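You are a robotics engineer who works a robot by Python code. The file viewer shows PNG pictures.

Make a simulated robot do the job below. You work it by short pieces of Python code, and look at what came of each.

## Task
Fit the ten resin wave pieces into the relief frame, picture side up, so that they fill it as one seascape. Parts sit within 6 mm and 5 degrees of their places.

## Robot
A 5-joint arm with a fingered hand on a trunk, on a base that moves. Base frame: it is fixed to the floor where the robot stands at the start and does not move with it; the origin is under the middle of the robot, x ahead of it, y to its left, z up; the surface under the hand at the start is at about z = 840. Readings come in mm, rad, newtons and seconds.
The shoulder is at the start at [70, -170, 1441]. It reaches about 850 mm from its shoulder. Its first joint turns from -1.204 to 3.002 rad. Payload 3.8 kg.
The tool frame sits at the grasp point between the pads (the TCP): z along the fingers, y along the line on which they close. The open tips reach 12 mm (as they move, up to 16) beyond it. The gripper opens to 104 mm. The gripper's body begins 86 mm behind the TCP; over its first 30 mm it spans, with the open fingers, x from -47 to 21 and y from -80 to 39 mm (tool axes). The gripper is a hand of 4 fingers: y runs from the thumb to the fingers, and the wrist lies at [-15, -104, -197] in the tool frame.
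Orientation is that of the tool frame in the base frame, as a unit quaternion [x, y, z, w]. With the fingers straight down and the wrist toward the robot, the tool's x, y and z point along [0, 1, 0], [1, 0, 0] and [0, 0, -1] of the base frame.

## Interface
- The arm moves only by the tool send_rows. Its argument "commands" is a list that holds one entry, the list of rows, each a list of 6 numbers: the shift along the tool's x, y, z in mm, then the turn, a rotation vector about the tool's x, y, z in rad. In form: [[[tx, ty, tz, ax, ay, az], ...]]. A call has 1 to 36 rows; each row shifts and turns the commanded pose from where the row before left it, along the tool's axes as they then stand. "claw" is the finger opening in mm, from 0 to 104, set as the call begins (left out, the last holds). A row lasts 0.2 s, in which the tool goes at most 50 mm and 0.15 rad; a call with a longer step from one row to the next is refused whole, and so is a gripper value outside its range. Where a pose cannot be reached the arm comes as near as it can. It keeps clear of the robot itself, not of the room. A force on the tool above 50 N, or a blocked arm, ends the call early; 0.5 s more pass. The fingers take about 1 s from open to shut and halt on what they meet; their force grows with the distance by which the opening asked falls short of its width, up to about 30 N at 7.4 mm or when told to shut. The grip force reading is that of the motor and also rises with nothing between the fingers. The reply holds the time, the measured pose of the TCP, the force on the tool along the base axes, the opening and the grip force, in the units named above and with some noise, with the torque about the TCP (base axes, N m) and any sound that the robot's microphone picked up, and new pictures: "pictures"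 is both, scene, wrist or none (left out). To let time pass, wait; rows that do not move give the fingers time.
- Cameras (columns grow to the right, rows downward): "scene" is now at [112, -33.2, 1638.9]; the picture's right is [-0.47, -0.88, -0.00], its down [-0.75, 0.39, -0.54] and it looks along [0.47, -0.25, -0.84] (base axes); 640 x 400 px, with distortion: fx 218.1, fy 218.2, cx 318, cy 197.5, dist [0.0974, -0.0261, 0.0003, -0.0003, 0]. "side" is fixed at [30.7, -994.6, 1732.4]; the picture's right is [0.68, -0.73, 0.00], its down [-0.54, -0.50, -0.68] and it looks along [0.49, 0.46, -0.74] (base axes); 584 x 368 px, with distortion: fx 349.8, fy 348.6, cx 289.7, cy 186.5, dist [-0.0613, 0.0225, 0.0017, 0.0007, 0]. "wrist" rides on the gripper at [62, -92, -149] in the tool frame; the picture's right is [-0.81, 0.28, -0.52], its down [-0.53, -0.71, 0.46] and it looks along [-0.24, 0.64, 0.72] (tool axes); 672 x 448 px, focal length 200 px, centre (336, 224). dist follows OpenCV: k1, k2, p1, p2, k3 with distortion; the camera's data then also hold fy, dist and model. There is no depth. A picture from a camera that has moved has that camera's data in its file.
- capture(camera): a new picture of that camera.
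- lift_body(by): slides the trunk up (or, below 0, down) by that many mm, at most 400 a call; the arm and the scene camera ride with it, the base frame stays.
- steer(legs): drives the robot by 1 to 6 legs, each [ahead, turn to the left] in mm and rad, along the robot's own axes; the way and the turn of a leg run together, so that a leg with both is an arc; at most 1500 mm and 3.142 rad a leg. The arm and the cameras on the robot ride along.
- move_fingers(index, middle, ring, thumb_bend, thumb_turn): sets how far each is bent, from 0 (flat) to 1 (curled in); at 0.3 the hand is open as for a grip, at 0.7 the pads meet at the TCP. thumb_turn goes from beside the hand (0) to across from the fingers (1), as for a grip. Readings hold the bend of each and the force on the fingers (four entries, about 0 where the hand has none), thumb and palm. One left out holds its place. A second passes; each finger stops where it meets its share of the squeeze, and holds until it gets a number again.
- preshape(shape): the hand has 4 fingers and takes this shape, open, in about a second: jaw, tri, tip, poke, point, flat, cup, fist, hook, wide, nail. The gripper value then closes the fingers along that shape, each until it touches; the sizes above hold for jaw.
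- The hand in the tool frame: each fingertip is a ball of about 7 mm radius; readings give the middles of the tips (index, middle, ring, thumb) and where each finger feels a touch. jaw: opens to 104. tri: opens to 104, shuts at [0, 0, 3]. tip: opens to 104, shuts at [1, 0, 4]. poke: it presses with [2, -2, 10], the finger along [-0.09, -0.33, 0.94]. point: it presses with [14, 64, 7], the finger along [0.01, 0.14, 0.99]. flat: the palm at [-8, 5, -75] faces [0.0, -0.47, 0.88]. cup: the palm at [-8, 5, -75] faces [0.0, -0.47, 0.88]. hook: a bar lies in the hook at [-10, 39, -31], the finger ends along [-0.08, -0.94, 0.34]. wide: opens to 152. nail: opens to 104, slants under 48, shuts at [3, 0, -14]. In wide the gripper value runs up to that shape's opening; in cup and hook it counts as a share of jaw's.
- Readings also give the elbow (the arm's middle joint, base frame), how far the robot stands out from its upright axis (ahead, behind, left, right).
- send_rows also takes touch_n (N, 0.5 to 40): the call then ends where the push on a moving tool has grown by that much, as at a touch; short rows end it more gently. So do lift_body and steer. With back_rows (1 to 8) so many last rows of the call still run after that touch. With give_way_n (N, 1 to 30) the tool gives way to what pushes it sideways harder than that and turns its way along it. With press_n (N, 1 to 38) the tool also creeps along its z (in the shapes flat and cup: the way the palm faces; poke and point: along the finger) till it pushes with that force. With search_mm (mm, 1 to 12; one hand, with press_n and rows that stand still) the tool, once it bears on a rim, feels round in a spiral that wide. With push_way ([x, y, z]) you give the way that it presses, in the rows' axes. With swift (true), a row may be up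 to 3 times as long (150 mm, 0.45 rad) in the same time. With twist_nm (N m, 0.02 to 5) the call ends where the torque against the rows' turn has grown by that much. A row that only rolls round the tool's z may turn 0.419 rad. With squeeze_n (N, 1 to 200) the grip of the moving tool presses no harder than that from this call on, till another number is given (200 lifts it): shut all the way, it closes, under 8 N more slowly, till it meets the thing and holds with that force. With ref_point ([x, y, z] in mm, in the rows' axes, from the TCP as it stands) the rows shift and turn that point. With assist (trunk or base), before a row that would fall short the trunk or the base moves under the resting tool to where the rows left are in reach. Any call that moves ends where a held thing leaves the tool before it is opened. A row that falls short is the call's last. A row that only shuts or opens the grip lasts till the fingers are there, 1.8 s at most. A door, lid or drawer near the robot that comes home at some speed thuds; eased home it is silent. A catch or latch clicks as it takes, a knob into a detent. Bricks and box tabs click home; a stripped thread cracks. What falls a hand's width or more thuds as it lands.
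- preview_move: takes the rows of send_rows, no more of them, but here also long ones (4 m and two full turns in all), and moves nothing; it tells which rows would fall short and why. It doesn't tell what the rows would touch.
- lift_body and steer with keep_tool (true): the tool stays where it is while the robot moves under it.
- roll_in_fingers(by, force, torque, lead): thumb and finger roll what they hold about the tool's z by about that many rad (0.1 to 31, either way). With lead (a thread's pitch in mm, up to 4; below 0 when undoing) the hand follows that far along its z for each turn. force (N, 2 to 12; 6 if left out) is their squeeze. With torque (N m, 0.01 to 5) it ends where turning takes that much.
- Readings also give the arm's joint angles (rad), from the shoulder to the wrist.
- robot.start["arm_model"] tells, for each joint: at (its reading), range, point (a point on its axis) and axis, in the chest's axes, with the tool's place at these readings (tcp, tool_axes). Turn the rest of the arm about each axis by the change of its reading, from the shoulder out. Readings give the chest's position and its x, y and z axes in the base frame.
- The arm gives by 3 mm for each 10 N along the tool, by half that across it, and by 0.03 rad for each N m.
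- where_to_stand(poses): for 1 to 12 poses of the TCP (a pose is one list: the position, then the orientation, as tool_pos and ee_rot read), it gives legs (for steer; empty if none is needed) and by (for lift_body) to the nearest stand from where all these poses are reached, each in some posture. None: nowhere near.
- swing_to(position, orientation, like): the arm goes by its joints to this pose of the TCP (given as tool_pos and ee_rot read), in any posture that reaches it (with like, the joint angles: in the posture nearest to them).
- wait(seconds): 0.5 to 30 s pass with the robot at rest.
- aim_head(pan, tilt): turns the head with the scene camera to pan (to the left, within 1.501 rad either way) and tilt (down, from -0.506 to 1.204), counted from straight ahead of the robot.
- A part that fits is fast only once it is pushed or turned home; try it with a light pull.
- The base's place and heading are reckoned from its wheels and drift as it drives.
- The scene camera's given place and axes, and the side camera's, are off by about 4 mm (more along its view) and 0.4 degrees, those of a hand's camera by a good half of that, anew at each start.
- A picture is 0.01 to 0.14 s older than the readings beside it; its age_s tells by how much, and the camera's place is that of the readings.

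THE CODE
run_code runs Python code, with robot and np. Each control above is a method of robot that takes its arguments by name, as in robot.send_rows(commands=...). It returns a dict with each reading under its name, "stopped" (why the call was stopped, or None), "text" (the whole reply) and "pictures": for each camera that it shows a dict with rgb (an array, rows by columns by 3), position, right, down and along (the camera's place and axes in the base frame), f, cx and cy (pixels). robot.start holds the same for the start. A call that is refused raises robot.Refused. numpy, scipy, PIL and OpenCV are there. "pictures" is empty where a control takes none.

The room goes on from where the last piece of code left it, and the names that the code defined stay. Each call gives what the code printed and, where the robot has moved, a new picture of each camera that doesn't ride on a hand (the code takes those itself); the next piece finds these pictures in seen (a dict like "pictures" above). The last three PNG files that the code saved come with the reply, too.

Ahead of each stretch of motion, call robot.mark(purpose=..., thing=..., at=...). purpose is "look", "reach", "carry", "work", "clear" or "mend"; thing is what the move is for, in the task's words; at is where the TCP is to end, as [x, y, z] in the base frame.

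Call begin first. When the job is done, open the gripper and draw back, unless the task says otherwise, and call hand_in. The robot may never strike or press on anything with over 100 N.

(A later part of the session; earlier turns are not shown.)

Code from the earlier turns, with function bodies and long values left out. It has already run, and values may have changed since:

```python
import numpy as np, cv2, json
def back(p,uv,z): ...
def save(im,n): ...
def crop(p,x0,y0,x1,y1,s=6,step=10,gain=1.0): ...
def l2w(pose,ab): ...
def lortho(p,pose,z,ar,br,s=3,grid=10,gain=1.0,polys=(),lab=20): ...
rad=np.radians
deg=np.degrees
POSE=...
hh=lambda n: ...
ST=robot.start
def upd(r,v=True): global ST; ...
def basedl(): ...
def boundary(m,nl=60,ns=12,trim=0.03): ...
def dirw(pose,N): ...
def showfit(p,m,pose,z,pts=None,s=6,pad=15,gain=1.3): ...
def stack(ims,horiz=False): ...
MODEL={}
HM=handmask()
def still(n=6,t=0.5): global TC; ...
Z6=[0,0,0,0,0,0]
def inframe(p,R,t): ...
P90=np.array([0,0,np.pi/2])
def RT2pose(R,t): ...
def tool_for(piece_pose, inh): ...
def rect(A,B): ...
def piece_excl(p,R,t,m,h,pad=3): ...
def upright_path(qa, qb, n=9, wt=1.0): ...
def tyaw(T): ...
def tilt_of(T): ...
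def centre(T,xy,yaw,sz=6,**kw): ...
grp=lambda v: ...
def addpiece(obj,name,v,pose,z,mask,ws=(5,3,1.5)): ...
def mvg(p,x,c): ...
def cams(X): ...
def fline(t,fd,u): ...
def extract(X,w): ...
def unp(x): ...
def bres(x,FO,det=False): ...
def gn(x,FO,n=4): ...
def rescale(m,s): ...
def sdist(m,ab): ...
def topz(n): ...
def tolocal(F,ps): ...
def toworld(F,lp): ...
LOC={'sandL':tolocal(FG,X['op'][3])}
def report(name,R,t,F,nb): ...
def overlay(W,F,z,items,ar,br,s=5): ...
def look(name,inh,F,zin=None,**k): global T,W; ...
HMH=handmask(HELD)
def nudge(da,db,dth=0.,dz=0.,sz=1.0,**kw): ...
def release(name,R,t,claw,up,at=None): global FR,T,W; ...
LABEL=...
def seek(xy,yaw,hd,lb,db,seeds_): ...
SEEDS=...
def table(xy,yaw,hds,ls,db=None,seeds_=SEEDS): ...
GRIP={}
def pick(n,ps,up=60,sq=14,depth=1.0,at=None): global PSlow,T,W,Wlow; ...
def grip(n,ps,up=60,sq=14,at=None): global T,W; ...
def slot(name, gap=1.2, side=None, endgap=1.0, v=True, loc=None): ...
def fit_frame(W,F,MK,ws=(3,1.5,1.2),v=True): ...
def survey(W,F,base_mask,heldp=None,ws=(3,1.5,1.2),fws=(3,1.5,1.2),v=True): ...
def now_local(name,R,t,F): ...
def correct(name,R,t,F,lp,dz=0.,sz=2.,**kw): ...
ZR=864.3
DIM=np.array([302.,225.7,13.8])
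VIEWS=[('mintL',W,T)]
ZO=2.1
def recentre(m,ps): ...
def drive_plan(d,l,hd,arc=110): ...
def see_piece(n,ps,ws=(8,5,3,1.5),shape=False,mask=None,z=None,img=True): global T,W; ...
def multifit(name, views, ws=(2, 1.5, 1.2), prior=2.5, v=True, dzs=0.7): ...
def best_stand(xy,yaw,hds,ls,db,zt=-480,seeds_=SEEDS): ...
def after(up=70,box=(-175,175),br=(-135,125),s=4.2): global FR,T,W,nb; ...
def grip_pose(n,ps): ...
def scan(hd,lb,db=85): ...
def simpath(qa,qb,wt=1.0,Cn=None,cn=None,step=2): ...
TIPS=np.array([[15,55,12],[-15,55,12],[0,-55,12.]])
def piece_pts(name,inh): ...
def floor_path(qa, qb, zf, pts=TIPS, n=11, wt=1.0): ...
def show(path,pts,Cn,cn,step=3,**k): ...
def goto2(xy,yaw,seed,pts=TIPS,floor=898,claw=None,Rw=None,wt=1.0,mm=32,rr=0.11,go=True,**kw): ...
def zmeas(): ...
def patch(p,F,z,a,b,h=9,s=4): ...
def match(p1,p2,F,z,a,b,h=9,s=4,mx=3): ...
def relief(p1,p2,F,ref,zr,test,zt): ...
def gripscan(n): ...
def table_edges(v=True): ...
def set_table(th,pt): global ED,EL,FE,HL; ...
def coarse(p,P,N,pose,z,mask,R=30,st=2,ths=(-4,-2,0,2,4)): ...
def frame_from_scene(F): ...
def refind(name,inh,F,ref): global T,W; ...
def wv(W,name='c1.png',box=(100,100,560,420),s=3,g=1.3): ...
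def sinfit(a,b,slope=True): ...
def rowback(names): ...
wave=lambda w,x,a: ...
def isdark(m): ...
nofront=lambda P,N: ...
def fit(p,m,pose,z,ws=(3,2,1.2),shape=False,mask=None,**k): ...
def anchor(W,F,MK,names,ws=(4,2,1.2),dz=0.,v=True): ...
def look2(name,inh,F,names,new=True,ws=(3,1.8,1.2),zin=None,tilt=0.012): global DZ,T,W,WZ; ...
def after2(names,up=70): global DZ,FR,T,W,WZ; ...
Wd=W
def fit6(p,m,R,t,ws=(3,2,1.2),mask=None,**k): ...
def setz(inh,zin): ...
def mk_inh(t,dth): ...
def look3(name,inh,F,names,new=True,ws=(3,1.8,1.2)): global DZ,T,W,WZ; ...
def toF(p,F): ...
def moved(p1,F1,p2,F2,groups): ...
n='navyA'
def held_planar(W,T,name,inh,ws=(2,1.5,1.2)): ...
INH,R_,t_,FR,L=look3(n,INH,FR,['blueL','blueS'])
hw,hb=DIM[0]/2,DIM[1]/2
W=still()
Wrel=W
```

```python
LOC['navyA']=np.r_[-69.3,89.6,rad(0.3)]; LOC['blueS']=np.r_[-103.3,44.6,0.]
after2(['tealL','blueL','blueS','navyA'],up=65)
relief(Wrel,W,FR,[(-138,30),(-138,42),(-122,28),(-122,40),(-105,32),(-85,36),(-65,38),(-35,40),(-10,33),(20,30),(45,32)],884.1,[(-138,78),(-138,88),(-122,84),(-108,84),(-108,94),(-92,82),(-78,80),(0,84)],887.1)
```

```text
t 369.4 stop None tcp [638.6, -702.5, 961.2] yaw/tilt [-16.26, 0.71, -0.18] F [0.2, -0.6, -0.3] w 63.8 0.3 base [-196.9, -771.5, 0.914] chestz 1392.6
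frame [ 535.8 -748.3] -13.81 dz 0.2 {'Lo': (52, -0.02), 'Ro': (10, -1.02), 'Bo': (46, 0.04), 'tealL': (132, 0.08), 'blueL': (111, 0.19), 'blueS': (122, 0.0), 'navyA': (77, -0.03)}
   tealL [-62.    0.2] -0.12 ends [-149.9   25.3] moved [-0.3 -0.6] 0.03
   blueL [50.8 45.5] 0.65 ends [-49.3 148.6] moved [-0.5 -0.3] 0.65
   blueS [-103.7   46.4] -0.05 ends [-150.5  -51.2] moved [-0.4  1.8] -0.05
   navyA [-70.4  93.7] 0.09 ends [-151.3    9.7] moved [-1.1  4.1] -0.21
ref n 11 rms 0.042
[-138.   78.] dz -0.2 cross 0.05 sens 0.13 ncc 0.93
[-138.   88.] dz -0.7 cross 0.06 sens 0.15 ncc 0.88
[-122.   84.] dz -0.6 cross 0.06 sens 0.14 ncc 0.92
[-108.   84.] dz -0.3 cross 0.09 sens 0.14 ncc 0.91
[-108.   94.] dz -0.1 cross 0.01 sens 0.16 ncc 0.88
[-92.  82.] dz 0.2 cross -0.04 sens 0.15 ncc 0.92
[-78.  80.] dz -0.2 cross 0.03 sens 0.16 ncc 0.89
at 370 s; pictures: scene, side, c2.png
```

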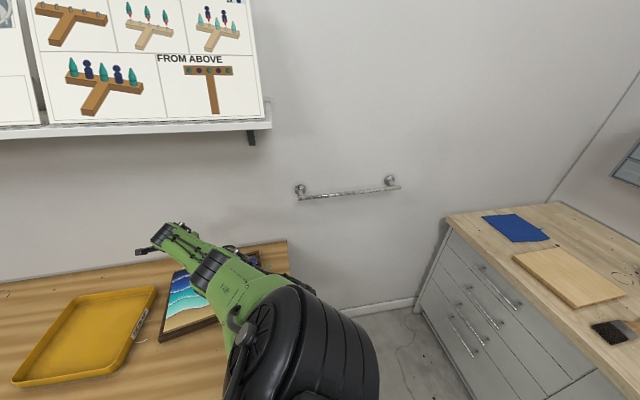

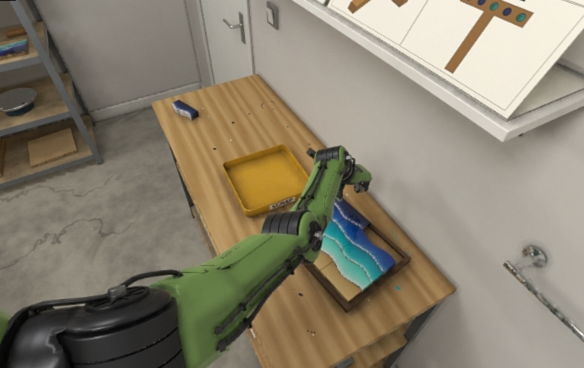

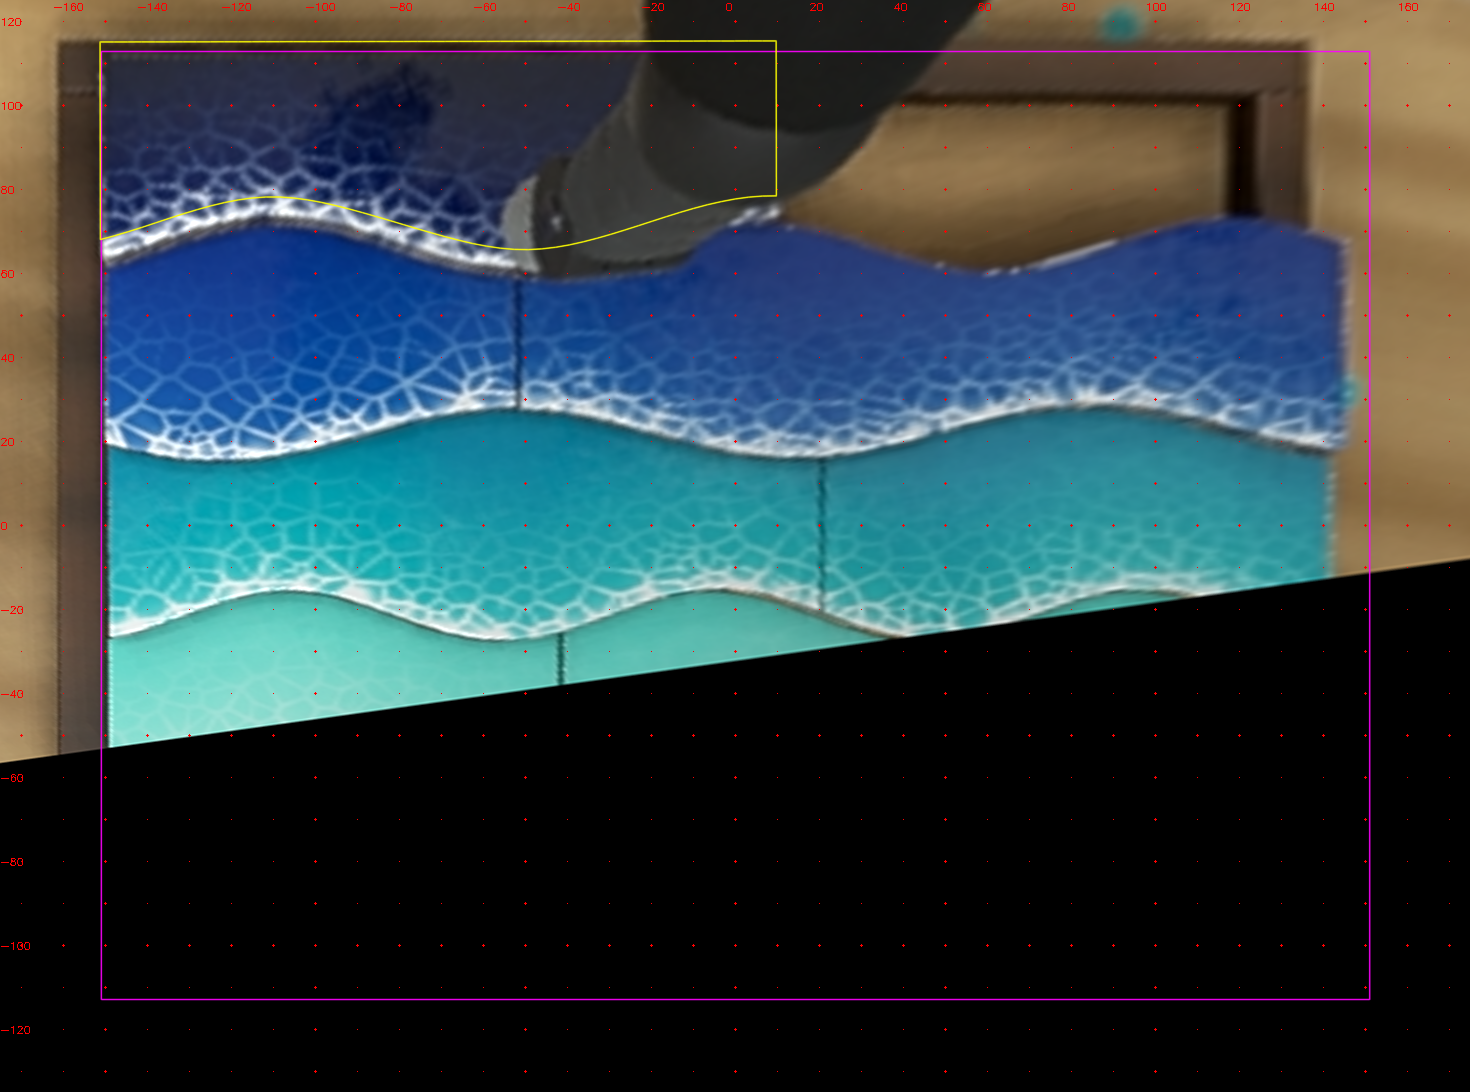

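```python
LOC['navyA']=np.r_[-69.7,89.8,rad(0.3)]; LOC['blueS']=np.r_[-103.5,44.6,0.]
n='navyB'; zt=840+ZO+hh(n); P0=POSE[n]+np.r_[9,-7,rad(-1.2)]; g,yw,wd=grip_pose(n,P0)
hd,lb,qs,k=best_stand(g,yw,[67],range(-80,60,10),FE-346,zt=-455,seeds_=SEEDS)
robot.mark(purpose='reach',thing=LABEL[n],at=[float(g[0]),float(g[1]),869.])
upd(robot.steer(legs=drive_plan(FE-346,lb,hd))); print(basedl())
W=still(); T=TC; wv(W,'c2.png',(0,0,672,448),2)
p=coarse(W,*boundary(MODEL[n]),P0,zt,HM,R=24,ths=(-4,-2,0,2,4)); ps,m=see_piece(n,p,(3,2,1.5))
```

```text
stand (67, -40, array([ 0.09 ,  0.604,  1.649, -1.507,  1.224]), {'z': -453, 'sv': np.float64(0.185), 'mg': np.float64(0.5), 'el': 178})
legs [[110.0, 0.302], [531.096, 0.0], [110.0, -0.045]] max d 116
t 375.4 stop None tcp [877.5, 198.2, 961.4] yaw/tilt [-2.11, 0.81, -0.18] F [0.1, -0.5, 0.3] w 63.8 0.2 base [85.8, -72.0, 1.163] chestz 1394.0
[106.34 -35.17  66.63]
coarse 0.0 [-24  24] -4
numpy/_core/fromnumeric.py:3860: RuntimeWarning: Mean of empty slice.
  return _methods._mean(a, axis=axis, dtype=dtype,
numpy/_core/_methods.py:144: RuntimeWarning: invalid value encountered in scalar divide
  ret = ret.dtype.type(ret / rcount)
fit [711.1 189.7] -6.19 z 872.1 n 0 med|r| nan L [135.7]
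  to go [-169.1   -5.4] -4.1 width 49.1 z 962.4
at 376 s; pictures: scene, side, c2.png, c1.png
```

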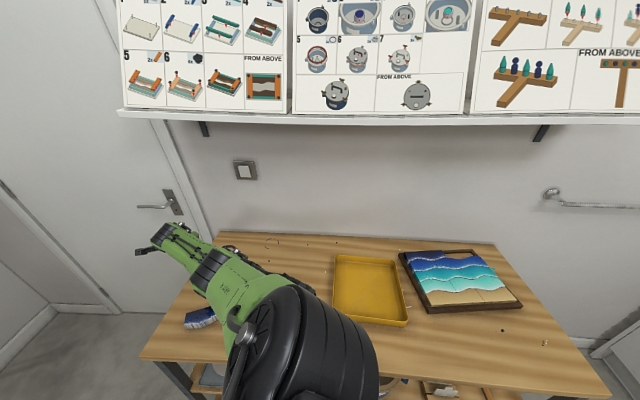

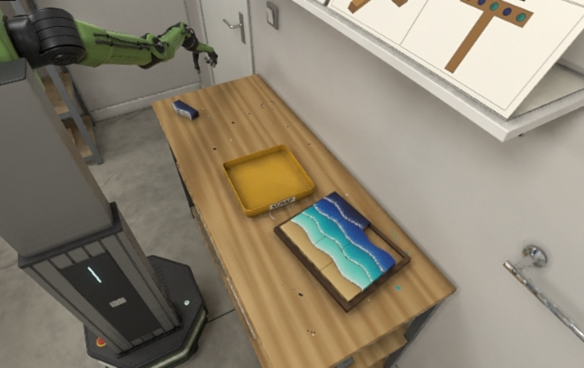

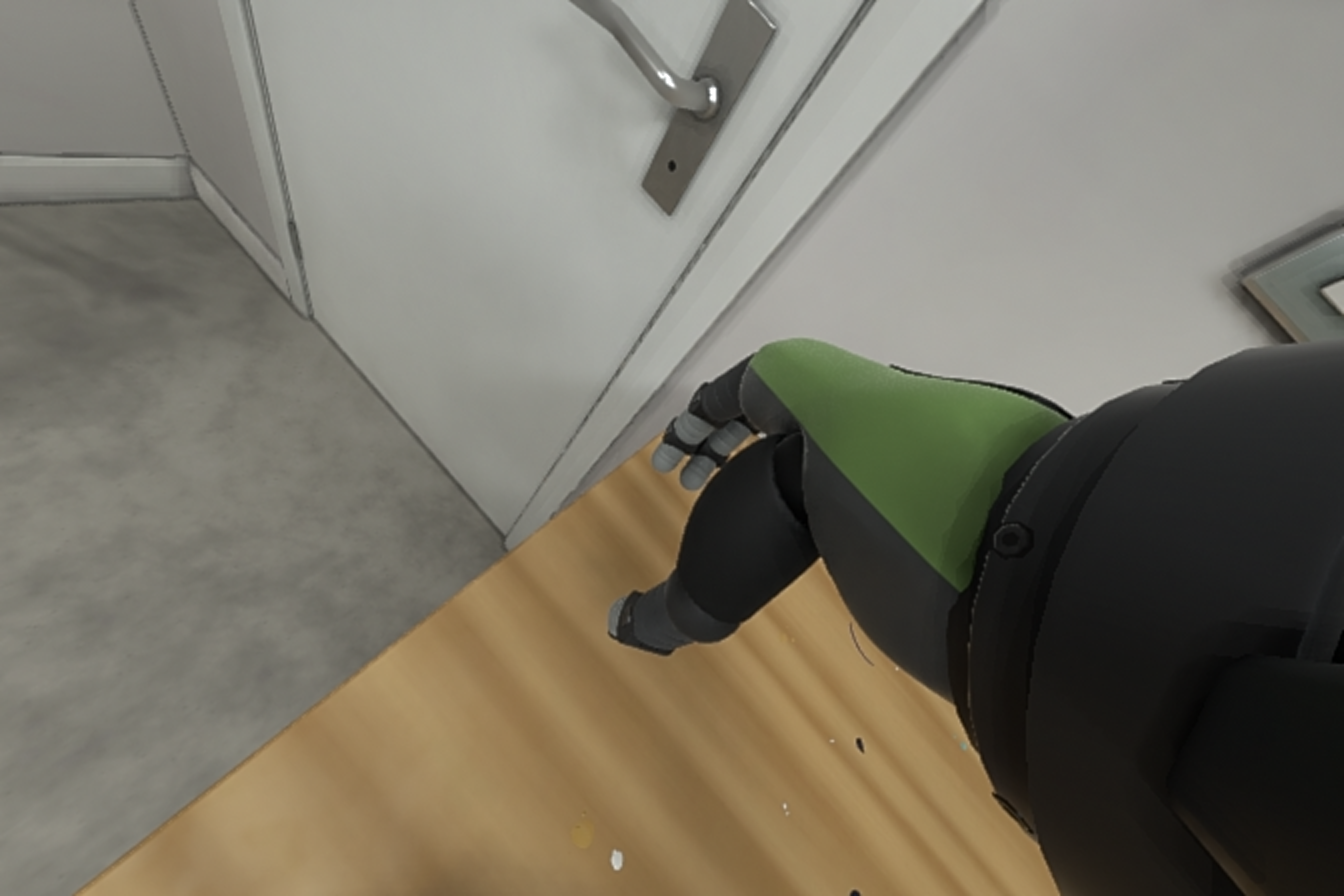

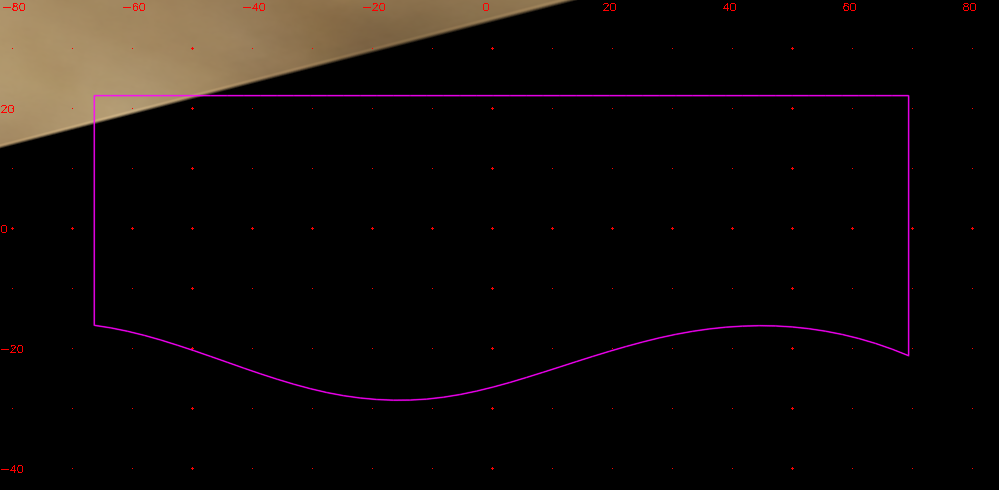

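```python
VIEWS.pop()
sh=np.mean([back(W,np.array(a)/2,841)[0][:2]-back(Wd,np.array(b)/2,841)[0][:2] for a,b in (((581,835),(433,299)),((617,860),(455,321)))],0); print(sh)
P0=POSE[n]+np.r_[sh,rad(-1.3)]; g,yw,wd=grip_pose(n,P0)
goto2(g,yw,qs,TIPS,floor=895,claw=70)
if ST['tool_pos'][2]>915: upd(robot.lift_body(by=float(900-ST['tool_pos'][2])))
W=still(); T=TC; p=coarse(W,*boundary(MODEL[n]),P0,zt,HM,R=14,st=1,ths=(-4,-2,0,2,4)); ps,m=see_piece(n,p,(3,2,1.5))
```

```text
[ 13.398 -22.277]
[ 0.04  0.61  1.63 -1.44  1.25] {'z': -476, 'sv': np.float64(0.19), 'mg': np.float64(0.57), 'el': 198} rows 11 lowest 905 max tilt 0.8 end z 917
t 379.7 stop None tcp [688.1, 151.9, 917.7] yaw/tilt [-2.27, 0.16, -0.17] F [0.4, 0.3, -0.5] w 71.2 0.0 base [85.8, -72.0, 1.163] chestz 1393.9
t 380.6 stop None tcp [686.5, 152.2, 900.9] yaw/tilt [-2.27, 0.16, -0.17] F [0.1, -0.4, 0.0] w 71.2 0.2 base [85.8, -72.0, 1.163] chestz 1377.8
coarse 6.8 [-7  2] -2
fit [693.4 157.1] -2.73 z 872.1 n 45 med|r| 0.04 L [135.7]
  to go [4.6 6.9] -0.6 width 49.1 z 899.6
at 382 s; pictures: scene, side, c1.png
```

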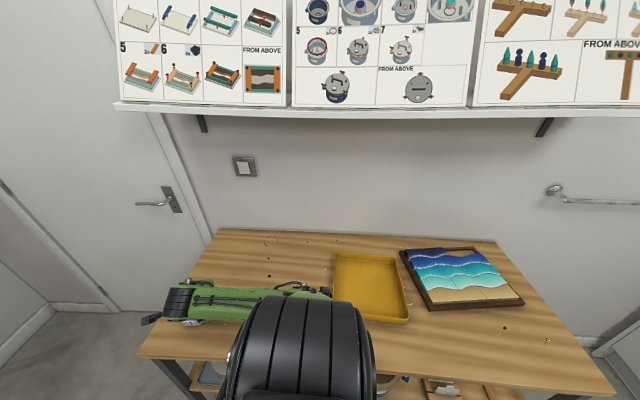

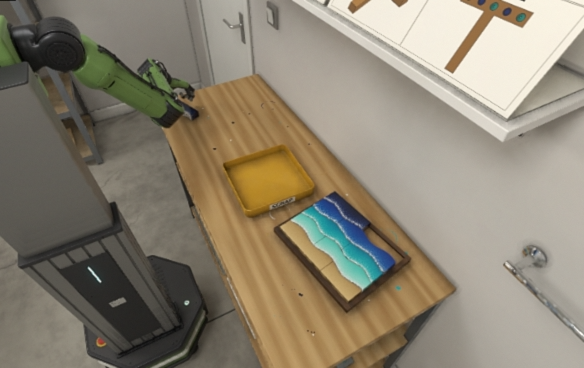

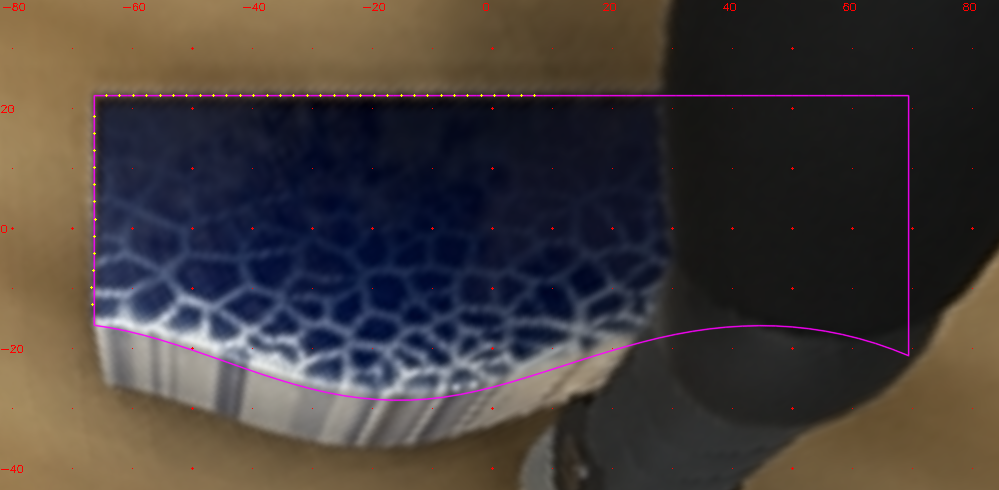

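```python
GRIP[n]=(-3,0); g,yw,wd=grip_pose(n,ps); centre(T,g,yw)
ps,m=see_piece(n,ps,(3,2,1.5),img=False)
INH=pick(n,ps,up=78,depth=0.3)
```

```text
fine dz 7.2 tilt [ 0.32 -0.03] xy err [-0. -0.]
t 382.4 stop None tcp [691.0, 160.6, 905.3] yaw/tilt [-2.75, 0.07, -0.41] F [0.2, 0.1, 0.2] w 71.2 0.0 base [85.8, -72.0, 1.163] chestz 1377.8
fit [693.1 156.9] -2.65 z 872.1 n 47 med|r| 0.03 L [135.7]
  to go [ 0.2 -0.1] -0.0 width 49.3 z 905.8
t 384.0 stop None tcp [691.2, 160.6, 871.3] yaw/tilt [-2.75, 0.24, -0.25] F [0.0, 0.1, 0.3] w 71.2 0.1 base [85.8, -72.0, 1.163] chestz 1339.7
fit [693.6 157.6] -2.9 z 872.1 n 33 med|r| 0.05 L [135.7]
  to go [0.3 0.4] -0.1 width 49.3 z 871.0
t 386.8 stop None tcp [691.4, 159.7, 870.9] yaw/tilt [-2.84, 0.15, -0.33] F [0.2, 0.2, 0.0] w 43.5 14.0 base [85.8, -72.0, 1.163] chestz 1339.8
tips [[9.3, 29.1, 4.4], [-9.5, 28.7, 3.7], [-25.0, -6.1, -62.6], [0.0, -29.9, 2.9]] bend [0.53, 0.53, 1.0, 0.53, 1.0] ff [7.0, 6.1, 0.1, 0.0, 12.6, 0.0]
fit [691.7 157.8] -3.81 z 873.0 n 36 med|r| 0.05 L [135.7]
  inh [-2.6  0.8 -2.1]
t 388.8 stop None tcp [692.1, 158.6, 947.8] yaw/tilt [-2.84, 0.15, -0.33] F [0.5, -0.2, -2.0] w 43.5 14.1 base [85.8, -72.0, 1.163] chestz 1417.5
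fit6 [691.6 156.7 949.7] th -4.18 tilt a,b [-1.32 -1.45] n 58 med 0.08
  inh [-2.6  1.2 -1.6] F [0.1, -0.3, -0.9]
tips [[9.3, 29.1, 4.4], [-9.5, 28.7, 3.7], [-25.7, -5.7, -65.1], [0.0, -29.9, 2.9]] bend [0.53, 0.53, 1.0, 0.54, 1.0] ff [7.1, 5.8, 0.0, 0.0, 12.6, 0.0]
at 389 s; pictures: scene, side, c1.png
```

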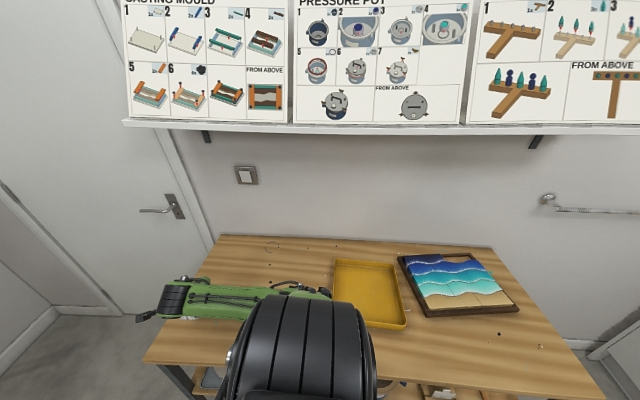

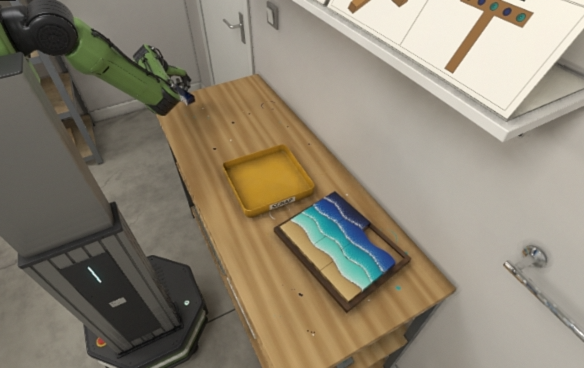

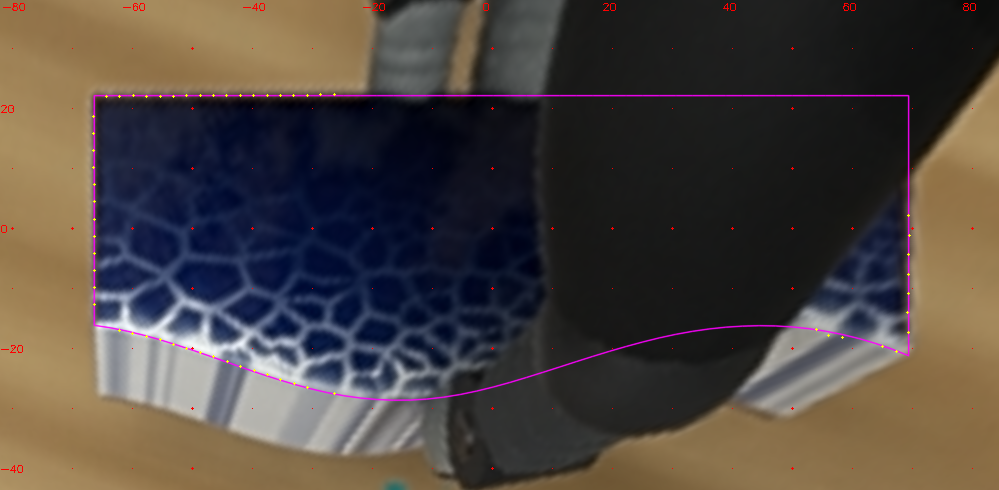

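```python
INH=mk_inh([-2.6,0.9,-1.9],-1.2); INH,E=held_planar(W,T,n,INH)
FR=FR+np.r_[-3,-3,rad(-0.4)]; lp=np.r_[80.5,91.5,0.]; xy,Rw=tool_for(toworld(FR,lp),INH); ty=np.arctan2(Rw[1,1],Rw[0,1])
table(xy,ty,[46,50,54],range(-960,-840,15),FE-348)
hd,lb,qs,k=best_stand(xy,ty,[50],range(-950,-850,5),FE-348,zt=-440)
robot.mark(purpose='carry',thing=LABEL[n],at=[float(xy[0]),float(xy[1]),896.])
upd(robot.steer(legs=drive_plan(FE-348,lb,hd))); print(basedl())
W=still(); T=TC; INH,E=held_planar(W,T,n,INH); R_,t_=T[1]@INH[0],T[1]@INH[1]+T[0]; MK=np.maximum(HMH,piece_excl(W,R_,t_,MODEL[n],hh(n)-1,2))
Ps=[];Ns=[]
for k in ('tealL','tealS'):
    P,N=boundary(MODEL[k],40,8); o=np.r_[LOC[k][:2],np.pi/2+LOC[k][2]]; Ps.append(l2w(o,P)); Ns.append(dirw(o,N))
FR=coarse(W,np.vstack(Ps),np.vstack(Ns),FR,881.1,MK,R=24,st=1,ths=(-2,-1,0,1,2)); DZ=0.
INH,R_,t_,FR,L=look3(n,INH,FR,['tealL','tealS','blueL','blueS','navyA'],new=False)
save(overlay(WZ,FR,884.1,[(k,toworld(FR,L[k])) for k in ('blueL','blueS')],(-175,175),(-135,125),4),'c1.png')
```

```text
in hand moved [-0.23 -0.07] -0.91 n 30
46 -915:-400/0.10/r0.6 -900:-437/0.10/r0.7 -885:-463/0.09/r0.7 -870:-482/0.08/r0.6
50 -945:-378/0.10/r0.7 -930:-418/0.11/r0.7 -915:-445/0.10/r0.7 -900:-464/0.10/r0.7
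54 -960:-390/0.12/r0.7 -945:-420/0.12/r0.7 -930:-441/0.12/r0.7
stand (50, -920, array([ 0.891,  0.635,  0.331, -0.791,  0.669]), {'z': -437, 'sv': np.float64(0.104), 'mg': np.float64(0.3), 'el': 288})
legs [[-110.0, 0.049], [-666.719, 0.0], [-110.0, -0.339]] max d 119
t 395.5 stop None tcp [396.2, -861.8, 948.4] yaw/tilt [-19.95, 0.04, -0.25] F [-0.2, 0.3, -2.3] w 43.1 14.4 base [-250.2, -905.1, 0.862] chestz 1418.2
[ 102.19 -933.47   49.39]
  in hand moved [-0.41 -0.03] -0.46 n 32
coarse 11.3 [8 3] 1
  in hand moved [0. 0.] 0.0 n 32
frame [ 530.5 -760.3] -14.01 dz -1.3 {'Bo': (33, -0.32), 'tealL': (115, 0.09), 'tealS': (88, 0.07), 'blueL': (82, 0.03), 'blueS': (131, -0.17), 'navyA': (142, 0.1)}
   tealL [-61.9   0.7] 0.08 ends [-149.8   25.5] moved [0.1 0.5] 0.2
   tealS [85.   3.2] 0.06 ends [ 24.3 148.1] moved [-1.3  2.5] 0.26
   blueL [50.8 45.7] 1.13 ends [-49.4 148.5] moved [-0.1  0.2] 0.47
   blueS [-103.3   44.3] -0.1 ends [-150.1  -50.8] moved [ 0.2 -0.3] -0.1
   navyA [-69.1  89.7] -0.02 ends [-150.    10.9] moved [ 0.6 -0.1] -0.32
  inh [-2.   0.8 -1.9] true tcp z 948.7 F [-0.5, 0.7, -1.5] now [ 131.8 -106.3] -8.49 ends [ 65.4 201.2]
   top  front [  0.5  -8.2 -18.3 -19.5 -15.9 -16.  -24.6] right [-46.3 -52.7] z [950.5 950.8]
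   bot  front [  0.3  -8.4 -18.4 -19.7 -16.  -16.2 -24.7] right [-46.3 -52.7] z [922.5 922.8]
at 396 s; pictures: scene, side, c1.png
```

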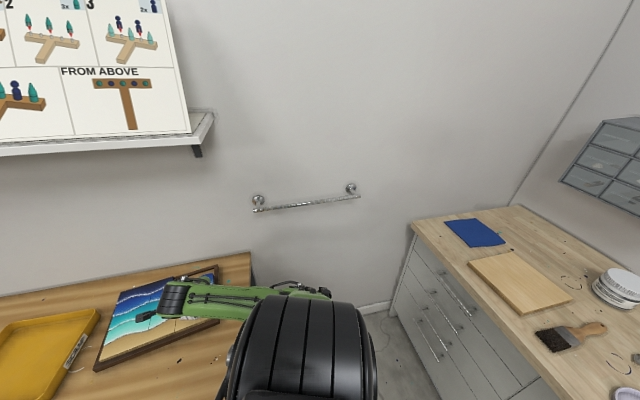

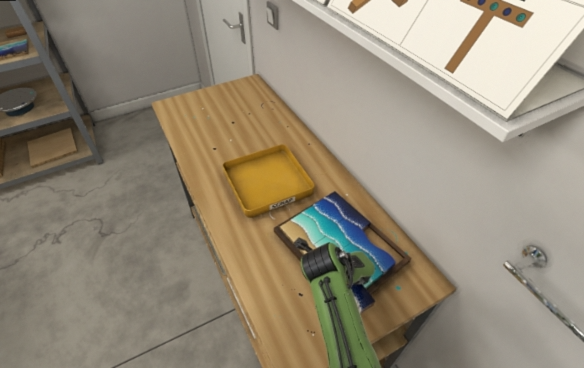

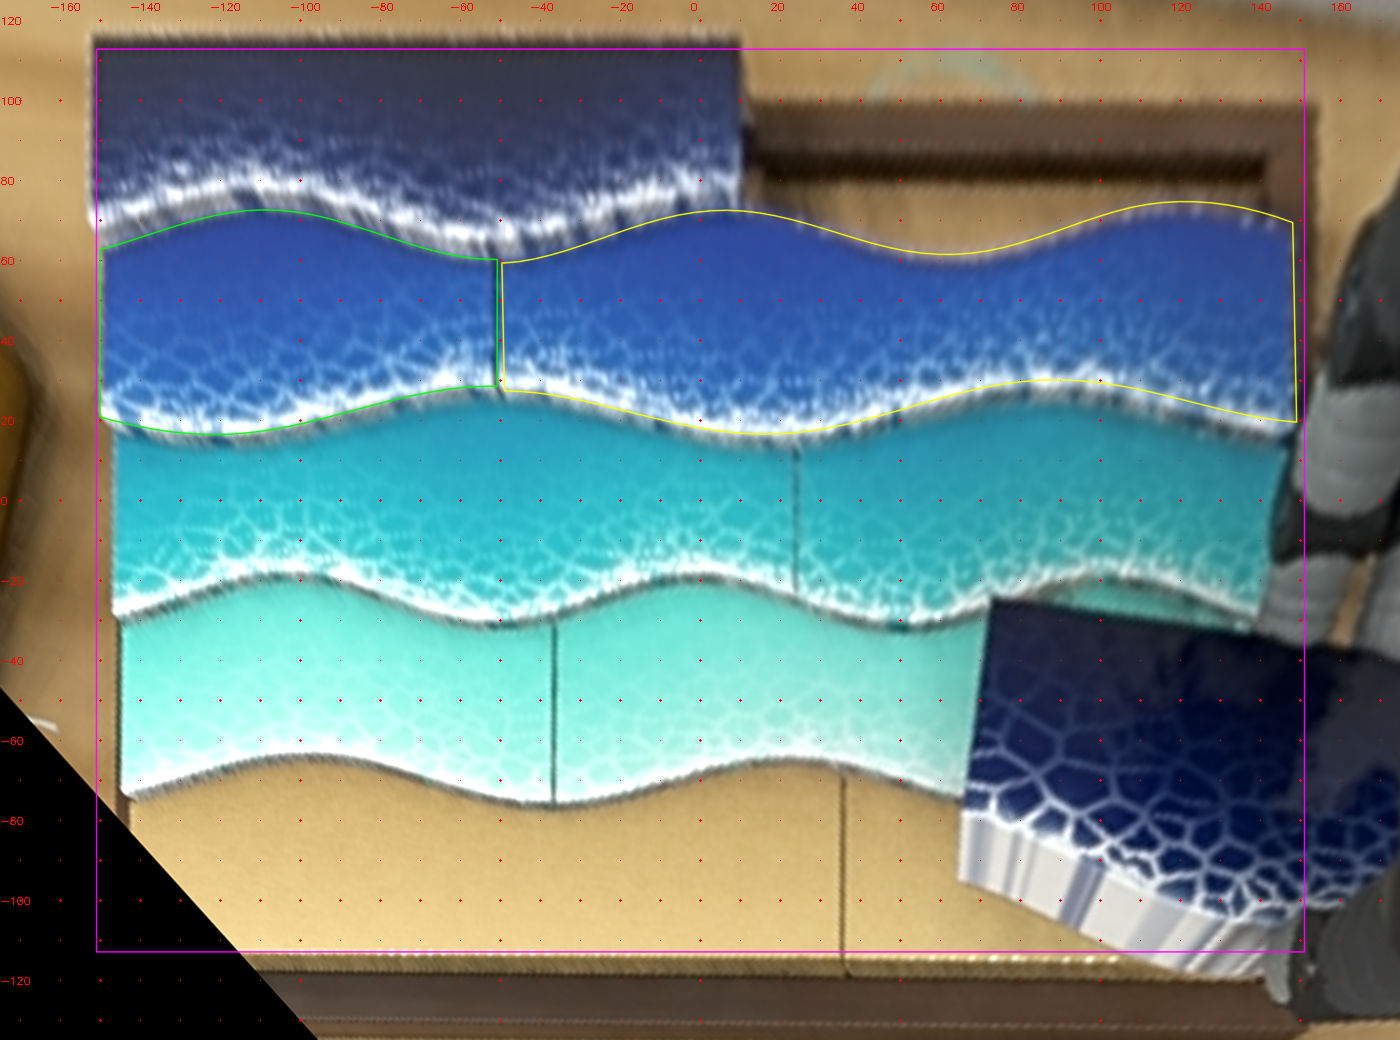

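```python
LOC['navyA']=np.r_[-69.4,89.7,rad(0.1)]; LOC['blueL']=np.r_[51.0,45.6,rad(0.6)]
lp=np.r_[79.5,91.8,rad(0.4)]; xy,Rw=tool_for(toworld(FR,lp),INH)
goto2(xy,0,qs,piece_pts(n,INH),floor=903,Rw=Rw,rr=0.09)
upd(robot.lift_body(by=float(925-ST['tool_pos'][2])))
INH,R_,t_,FR,L=look3(n,INH,FR,['blueL','blueS','navyA','tealS'],ws=(6,3,1.8,1.2)); wv(W)
c=inframe(WZ,R_,t_); save(stack([showfit(c,MODEL[n],P90,0),showfit(c,MODEL[n],P90,-29)]),'c2.png')
```

```text
[ 0.91  0.63  0.35 -0.81  0.64] {'z': -424, 'sv': np.float64(0.103), 'mg': np.float64(0.31), 'el': 280} rows 13 lowest 921 max tilt 0.3 end z 993
t 398.9 stop None tcp [595.0, -857.3, 992.3] yaw/tilt [-11.03, 0.07, -0.09] F [0.0, 0.3, -2.2] w 42.4 14.3 base [-250.2, -905.1, 0.862] chestz 1416.9
t 400.3 stop None tcp [596.7, -857.1, 925.9] yaw/tilt [-11.03, 0.0, 0.0] F [0.4, 0.0, -2.4] w 42.3 14.0 base [-250.1, -905.1, 0.862] chestz 1349.8
  in hand moved [-0.14 -0.44] 0.19 n 32
frame [ 532.  -756.2] -14.91 dz -3.4 {'Ro': (27, -0.1), 'blueL': (84, 0.09), 'blueS': (91, 0.03), 'navyA': (110, 0.08), 'tealS': (115, 0.02)}
   blueL [53.8 45.6] -0.25 ends [-46.3 151.5] moved [2.8 0. ] -0.85
   blueS [-101.4   44.8] -0.04 ends [-148.2  -48.9] moved [2.1 0.2] -0.04
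   navyA [-65.5  88.9] 0.3 ends [-146.4   14.6] moved [ 3.9 -0.8] 0.2
   tealS [88.4  1.1] 1.02 ends [ 27.6 151.5] moved [2.1 0.4] 1.22
  inh [-1.8  0.4 -1.9] true tcp z 923.1 F [-1.3, 0.9, -2.3] now [82.9 88.5] 1.63 ends [ 16.6 152.3]
   top  front [-2.3 -1.6 -1.6 -1.5 -0.8  0.9  2.6] right [-1.8 -0.6] back [0.2 0.8 1.5 2.1 2.8 3.4 4.1] left [1.4 4.1] z [924.8 925.3]
   bot  front [-2.4 -1.6 -1.7 -1.5 -0.9  0.9  2.6] right [-1.9 -0.7] back [0.3 0.9 1.5 2.1 2.8 3.4 4.1] left [1.5 4.2] z [896.8 897.3]
at 401 s; pictures: scene, side, c1.png, c2.png
```

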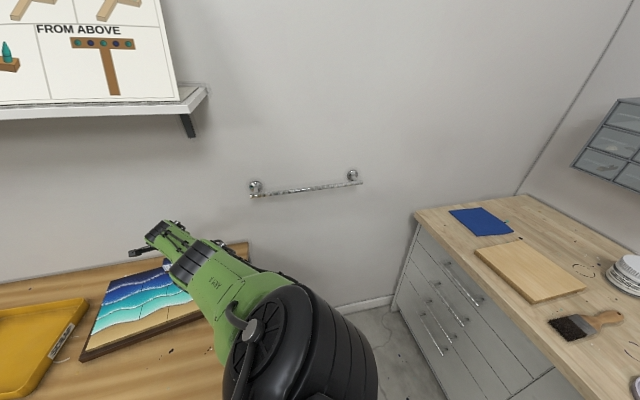

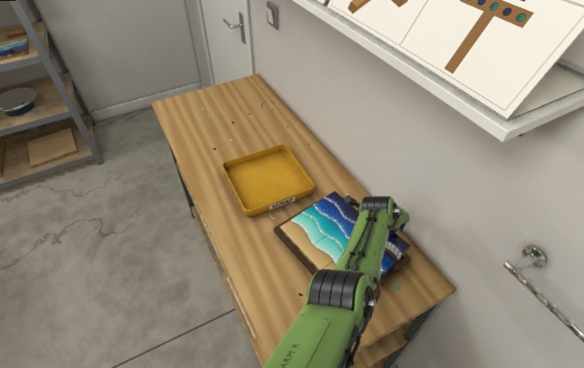

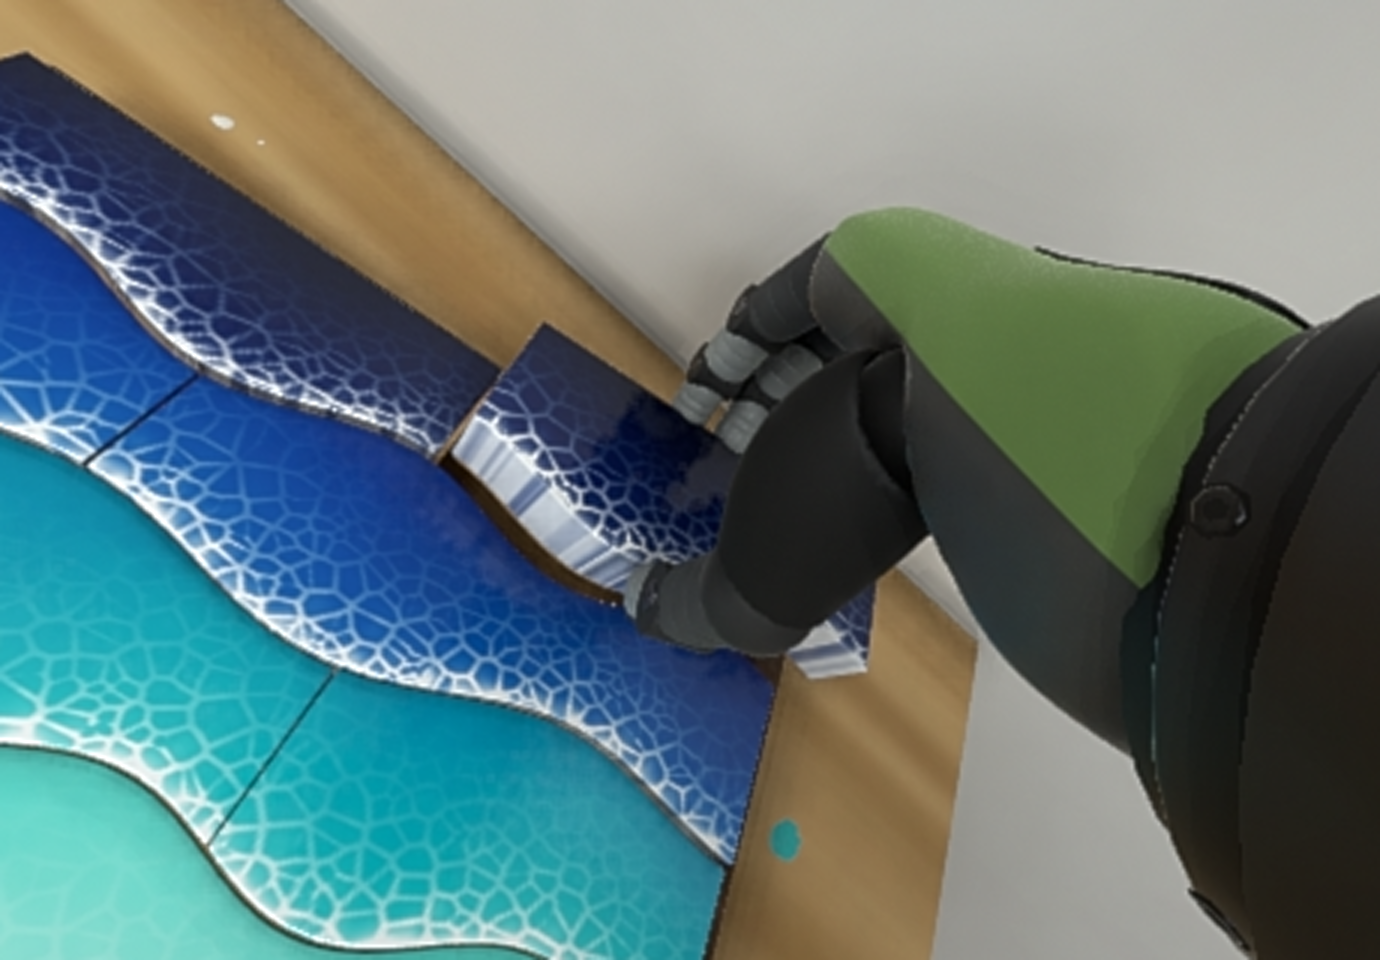

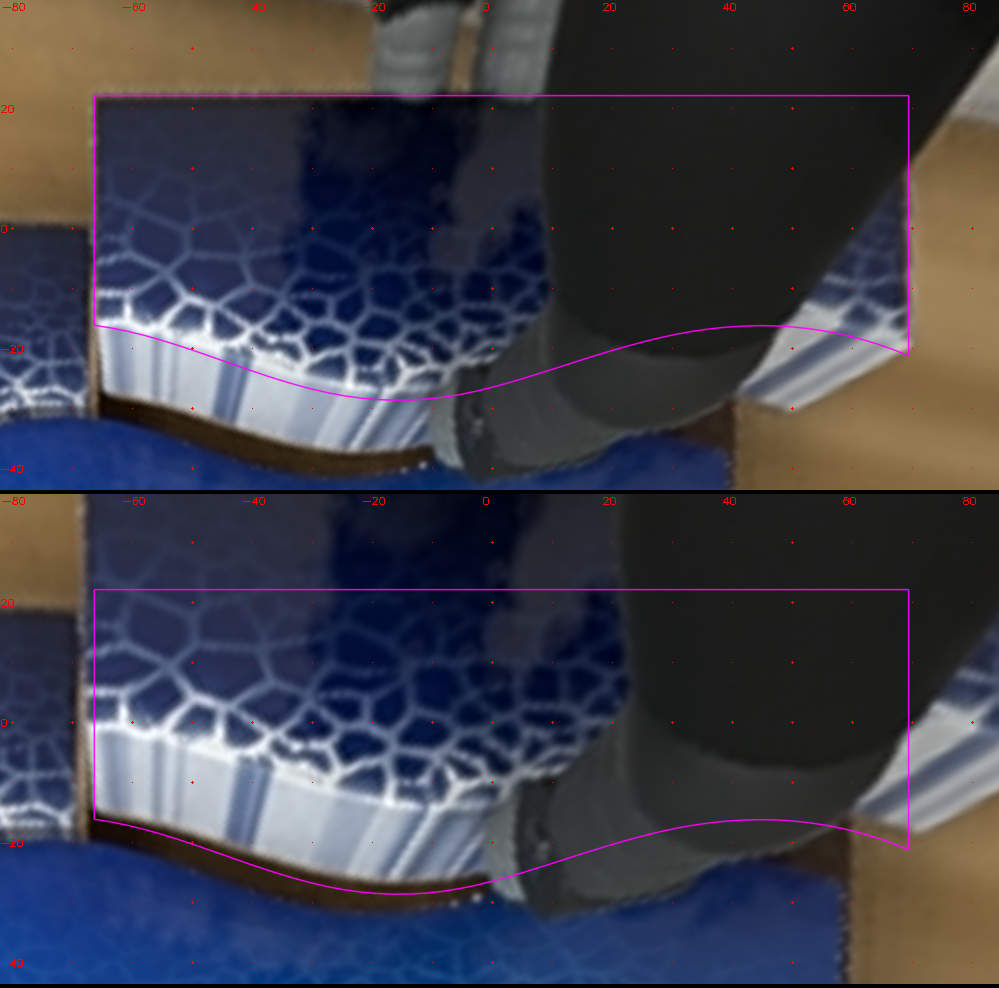

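```python
MODEL[n]['f']=MODEL[n]['f']+0.9
_fline=fline
def anchor_p(W,F,MK,names,ws,dz):
    global fline
    fline=lambda t,fd,u:(np.full((70,2),5000.),np.array([1.,0]),ZR)
    try: return anchor(W,F,MK,names,ws,dz)
    finally: fline=_fline
def look4(name,inh,F,names,new=True,ws=(3,1.8,1.2)):
    global W,T,DZ,WZ
    if new: W=still(); T=TC
    inh,E=held_planar(W,T,name,inh); R,t=T[1]@inh[0],T[1]@inh[1]+T[0]; MK=np.maximum(HMH,piece_excl(W,R,t,MODEL[name],hh(name)-1,2))
    F,DZ,L=anchor_p(W,F,MK,names,ws,DZ); t=t+[0,0,DZ]; WZ=dict(W,position=W['position']+[0,0,DZ]); nb={k:toworld(F,L[k]) for k in L}
    cur=now_local(name,R,t,F); print('  inh',inh[1].round(1),'true tcp z',round(T[0][2]+DZ,1),'F',ST['ft_force'],'now',cur[:2].round(1),round(deg(cur[2]),2),'ends',(cur[0]+MODEL[name]['a']).round(1)); report(name,R,t,F,nb)
    save(stack([overlay(WZ,F,z,[(k,nb[k]) for k in ks]+[(name,RT2pose(R,t))],(-100,175),br,5) for z,ks,br in ((884.1,['blueL'],(0,125)),(887.1,['navyA'],(55,125)))]),'c1.png')
    return inh,R,t,F,L
DZ=-1.; INH,R_,t_,FR,L=look4(n,INH,np.r_[l2w(FR,[2.5,0]),FR[2]],['blueL','blueS','navyA','tealS'],new=False,ws=(4,2.5,1.8,1.2))
```

```text
in hand moved [0.01 0.01] 0.02 n 32
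frame [ 531.2 -758.8] -14.91 dz -3.5 {'blueL': (83, 0.07), 'blueS': (94, 0.08), 'navyA': (109, 0.1), 'tealS': (114, 0.01)}
   blueL [50.9 45.6] -0.25 ends [-49.2 148.7] moved [-0.1  0. ] -0.85
   blueS [-103.6   44.8] -0.2 ends [-150.4  -51.1] moved [-0.1  0.2] -0.2
   navyA [-68.2  88.8] 0.26 ends [-149.    11.9] moved [ 1.2 -0.9] 0.16
   tealS [85.6  1.1] 0.98 ends [ 24.9 148.7] moved [-0.7  0.4] 1.18
  inh [-1.8  0.4 -1.9] true tcp z 922.9 F [-1.3, 0.9, -2.3] now [80.1 88.6] 1.64 ends [ 13.8 149.5]
   top  front [-1.4 -0.7 -0.7 -0.5  0.3  1.9  3.5] right [1.  2.2] back [0.1 0.7 1.4 2.  2.7 3.3 4. ] left [1.3 3.2] z [924.6 925.1]
   bot  front [-1.4 -0.7 -0.7 -0.6  0.3  1.8  3.5] right [0.9 2.1] back [0.2 0.8 1.5 2.1 2.8 3.4 4. ] left [1.4 3.3] z [896.6 897.1]
at 401 s; pictures: c1.png
```

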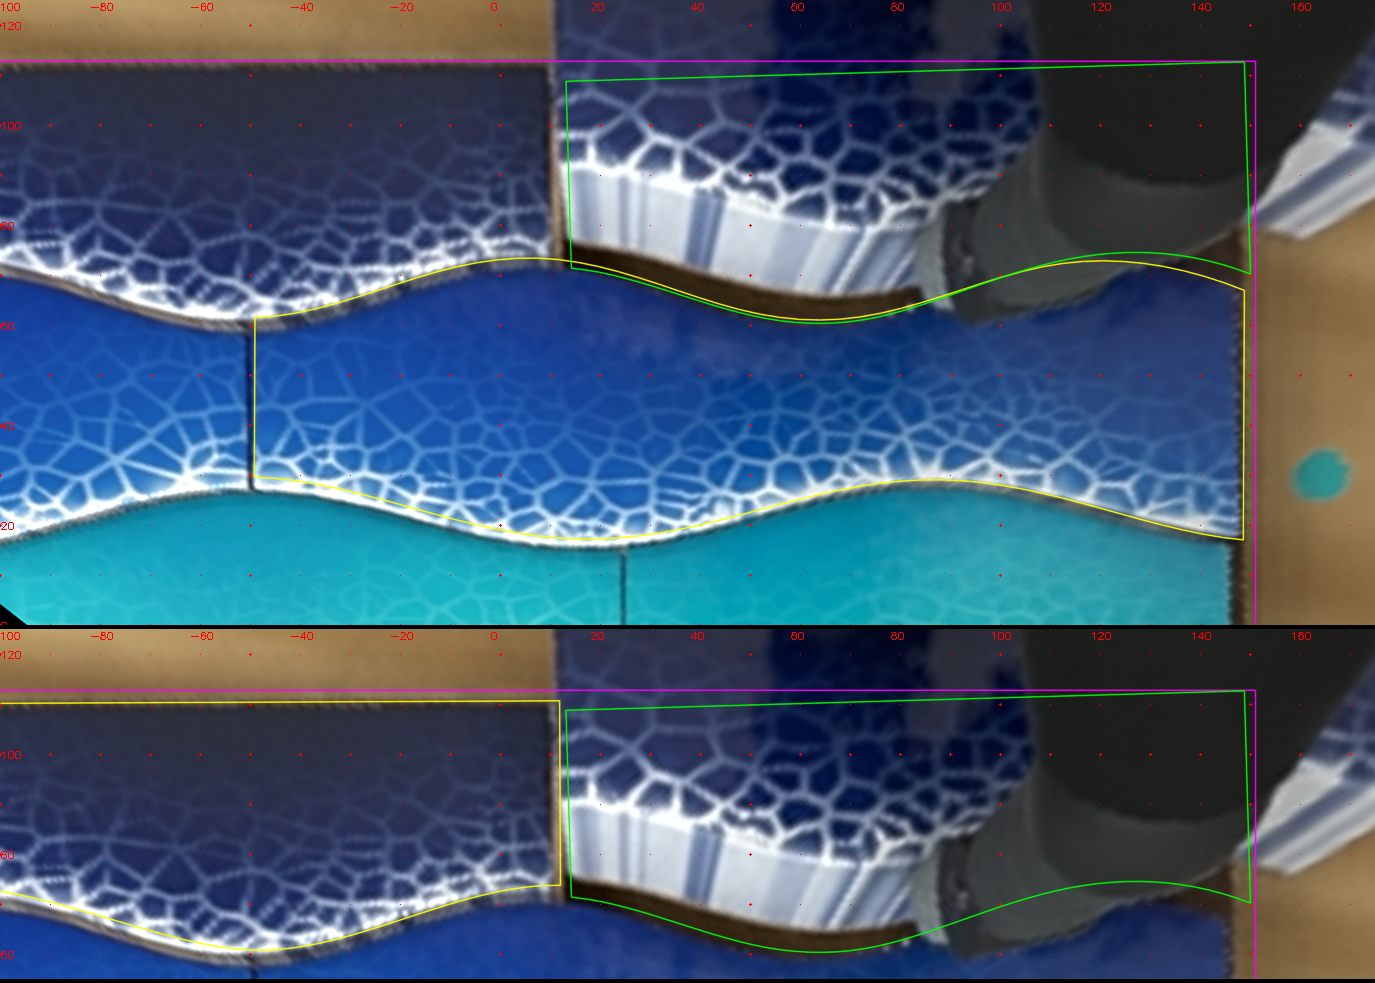

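```python
LOC['blueL']=np.r_[51.0,45.3,rad(0.6)]
nudge(-1.5,0.7,-0.7,0,sz=6)
upd(robot.lift_body(by=float(898.0-ST['tool_pos'][2]),touch_n=3))
INH,R_,t_,FR,L=look4(n,INH,np.r_[l2w(FR,[0,-0.7]),FR[2]+rad(0.4)],['blueL','navyA','tealS'],ws=(2.5,1.5,1.2)); wv(W,'c2.png')
```

```text
fine dz 4.7 tilt [ 0.12 -0.31] xy err [-0.  0.]
t 401.8 stop None tcp [597.8, -856.6, 929.0] yaw/tilt [-11.77, 0.16, -0.02] F [-1.2, 0.5, -2.5] w 42.1 13.3 base [-250.2, -905.1, 0.862] chestz 1349.8
t 404.2 stop None tcp [597.7, -855.7, 899.6] yaw/tilt [-11.77, 0.25, 0.06] F [0.1, -0.7, -1.3] w 42.1 14.5 base [-250.2, -905.1, 0.862] chestz 1320.1
  in hand moved [-0.71  0.21] -0.2 n 32
frame [ 530.3 -759.4] -14.22 dz -2.3 {'blueL': (76, 0.11), 'navyA': (114, -0.0), 'tealS': (109, 0.04)}
   blueL [50.6 46.4] 0.07 ends [-49.5 148.4] moved [-0.4  1.1] -0.53
   navyA [-69.3  89.2] -0.32 ends [-150.2   10.8] moved [ 0.1 -0.5] -0.42
   tealS [86.6  0.5] 0.42 ends [ 25.8 149.7] moved [ 0.3 -0.2] 0.62
  inh [-1.1  0.6 -1.9] true tcp z 898.1 F [1.1, 0.0, -0.7] now [79.4 88.6] -0.03 ends [ 13.  148.7]
   top  front [-0.1 -0.4 -1.  -1.2 -1.4 -0.7  0.4] right [2.3 2.2] back [2.2 2.1 2.1 2.1 2.1 2.1 2.1] left [2.2 2.3] z [900.2 899.9]
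   bot  front [-0.2 -0.4 -1.  -1.2 -1.4 -0.7  0.3] right [2.3 2.3] back [2.2 2.2 2.2 2.2 2.1 2.1 2.1] left [2.1 2.2] z [872.2 871.9]
at 405 s; pictures: scene, side, c1.png, c2.png
```

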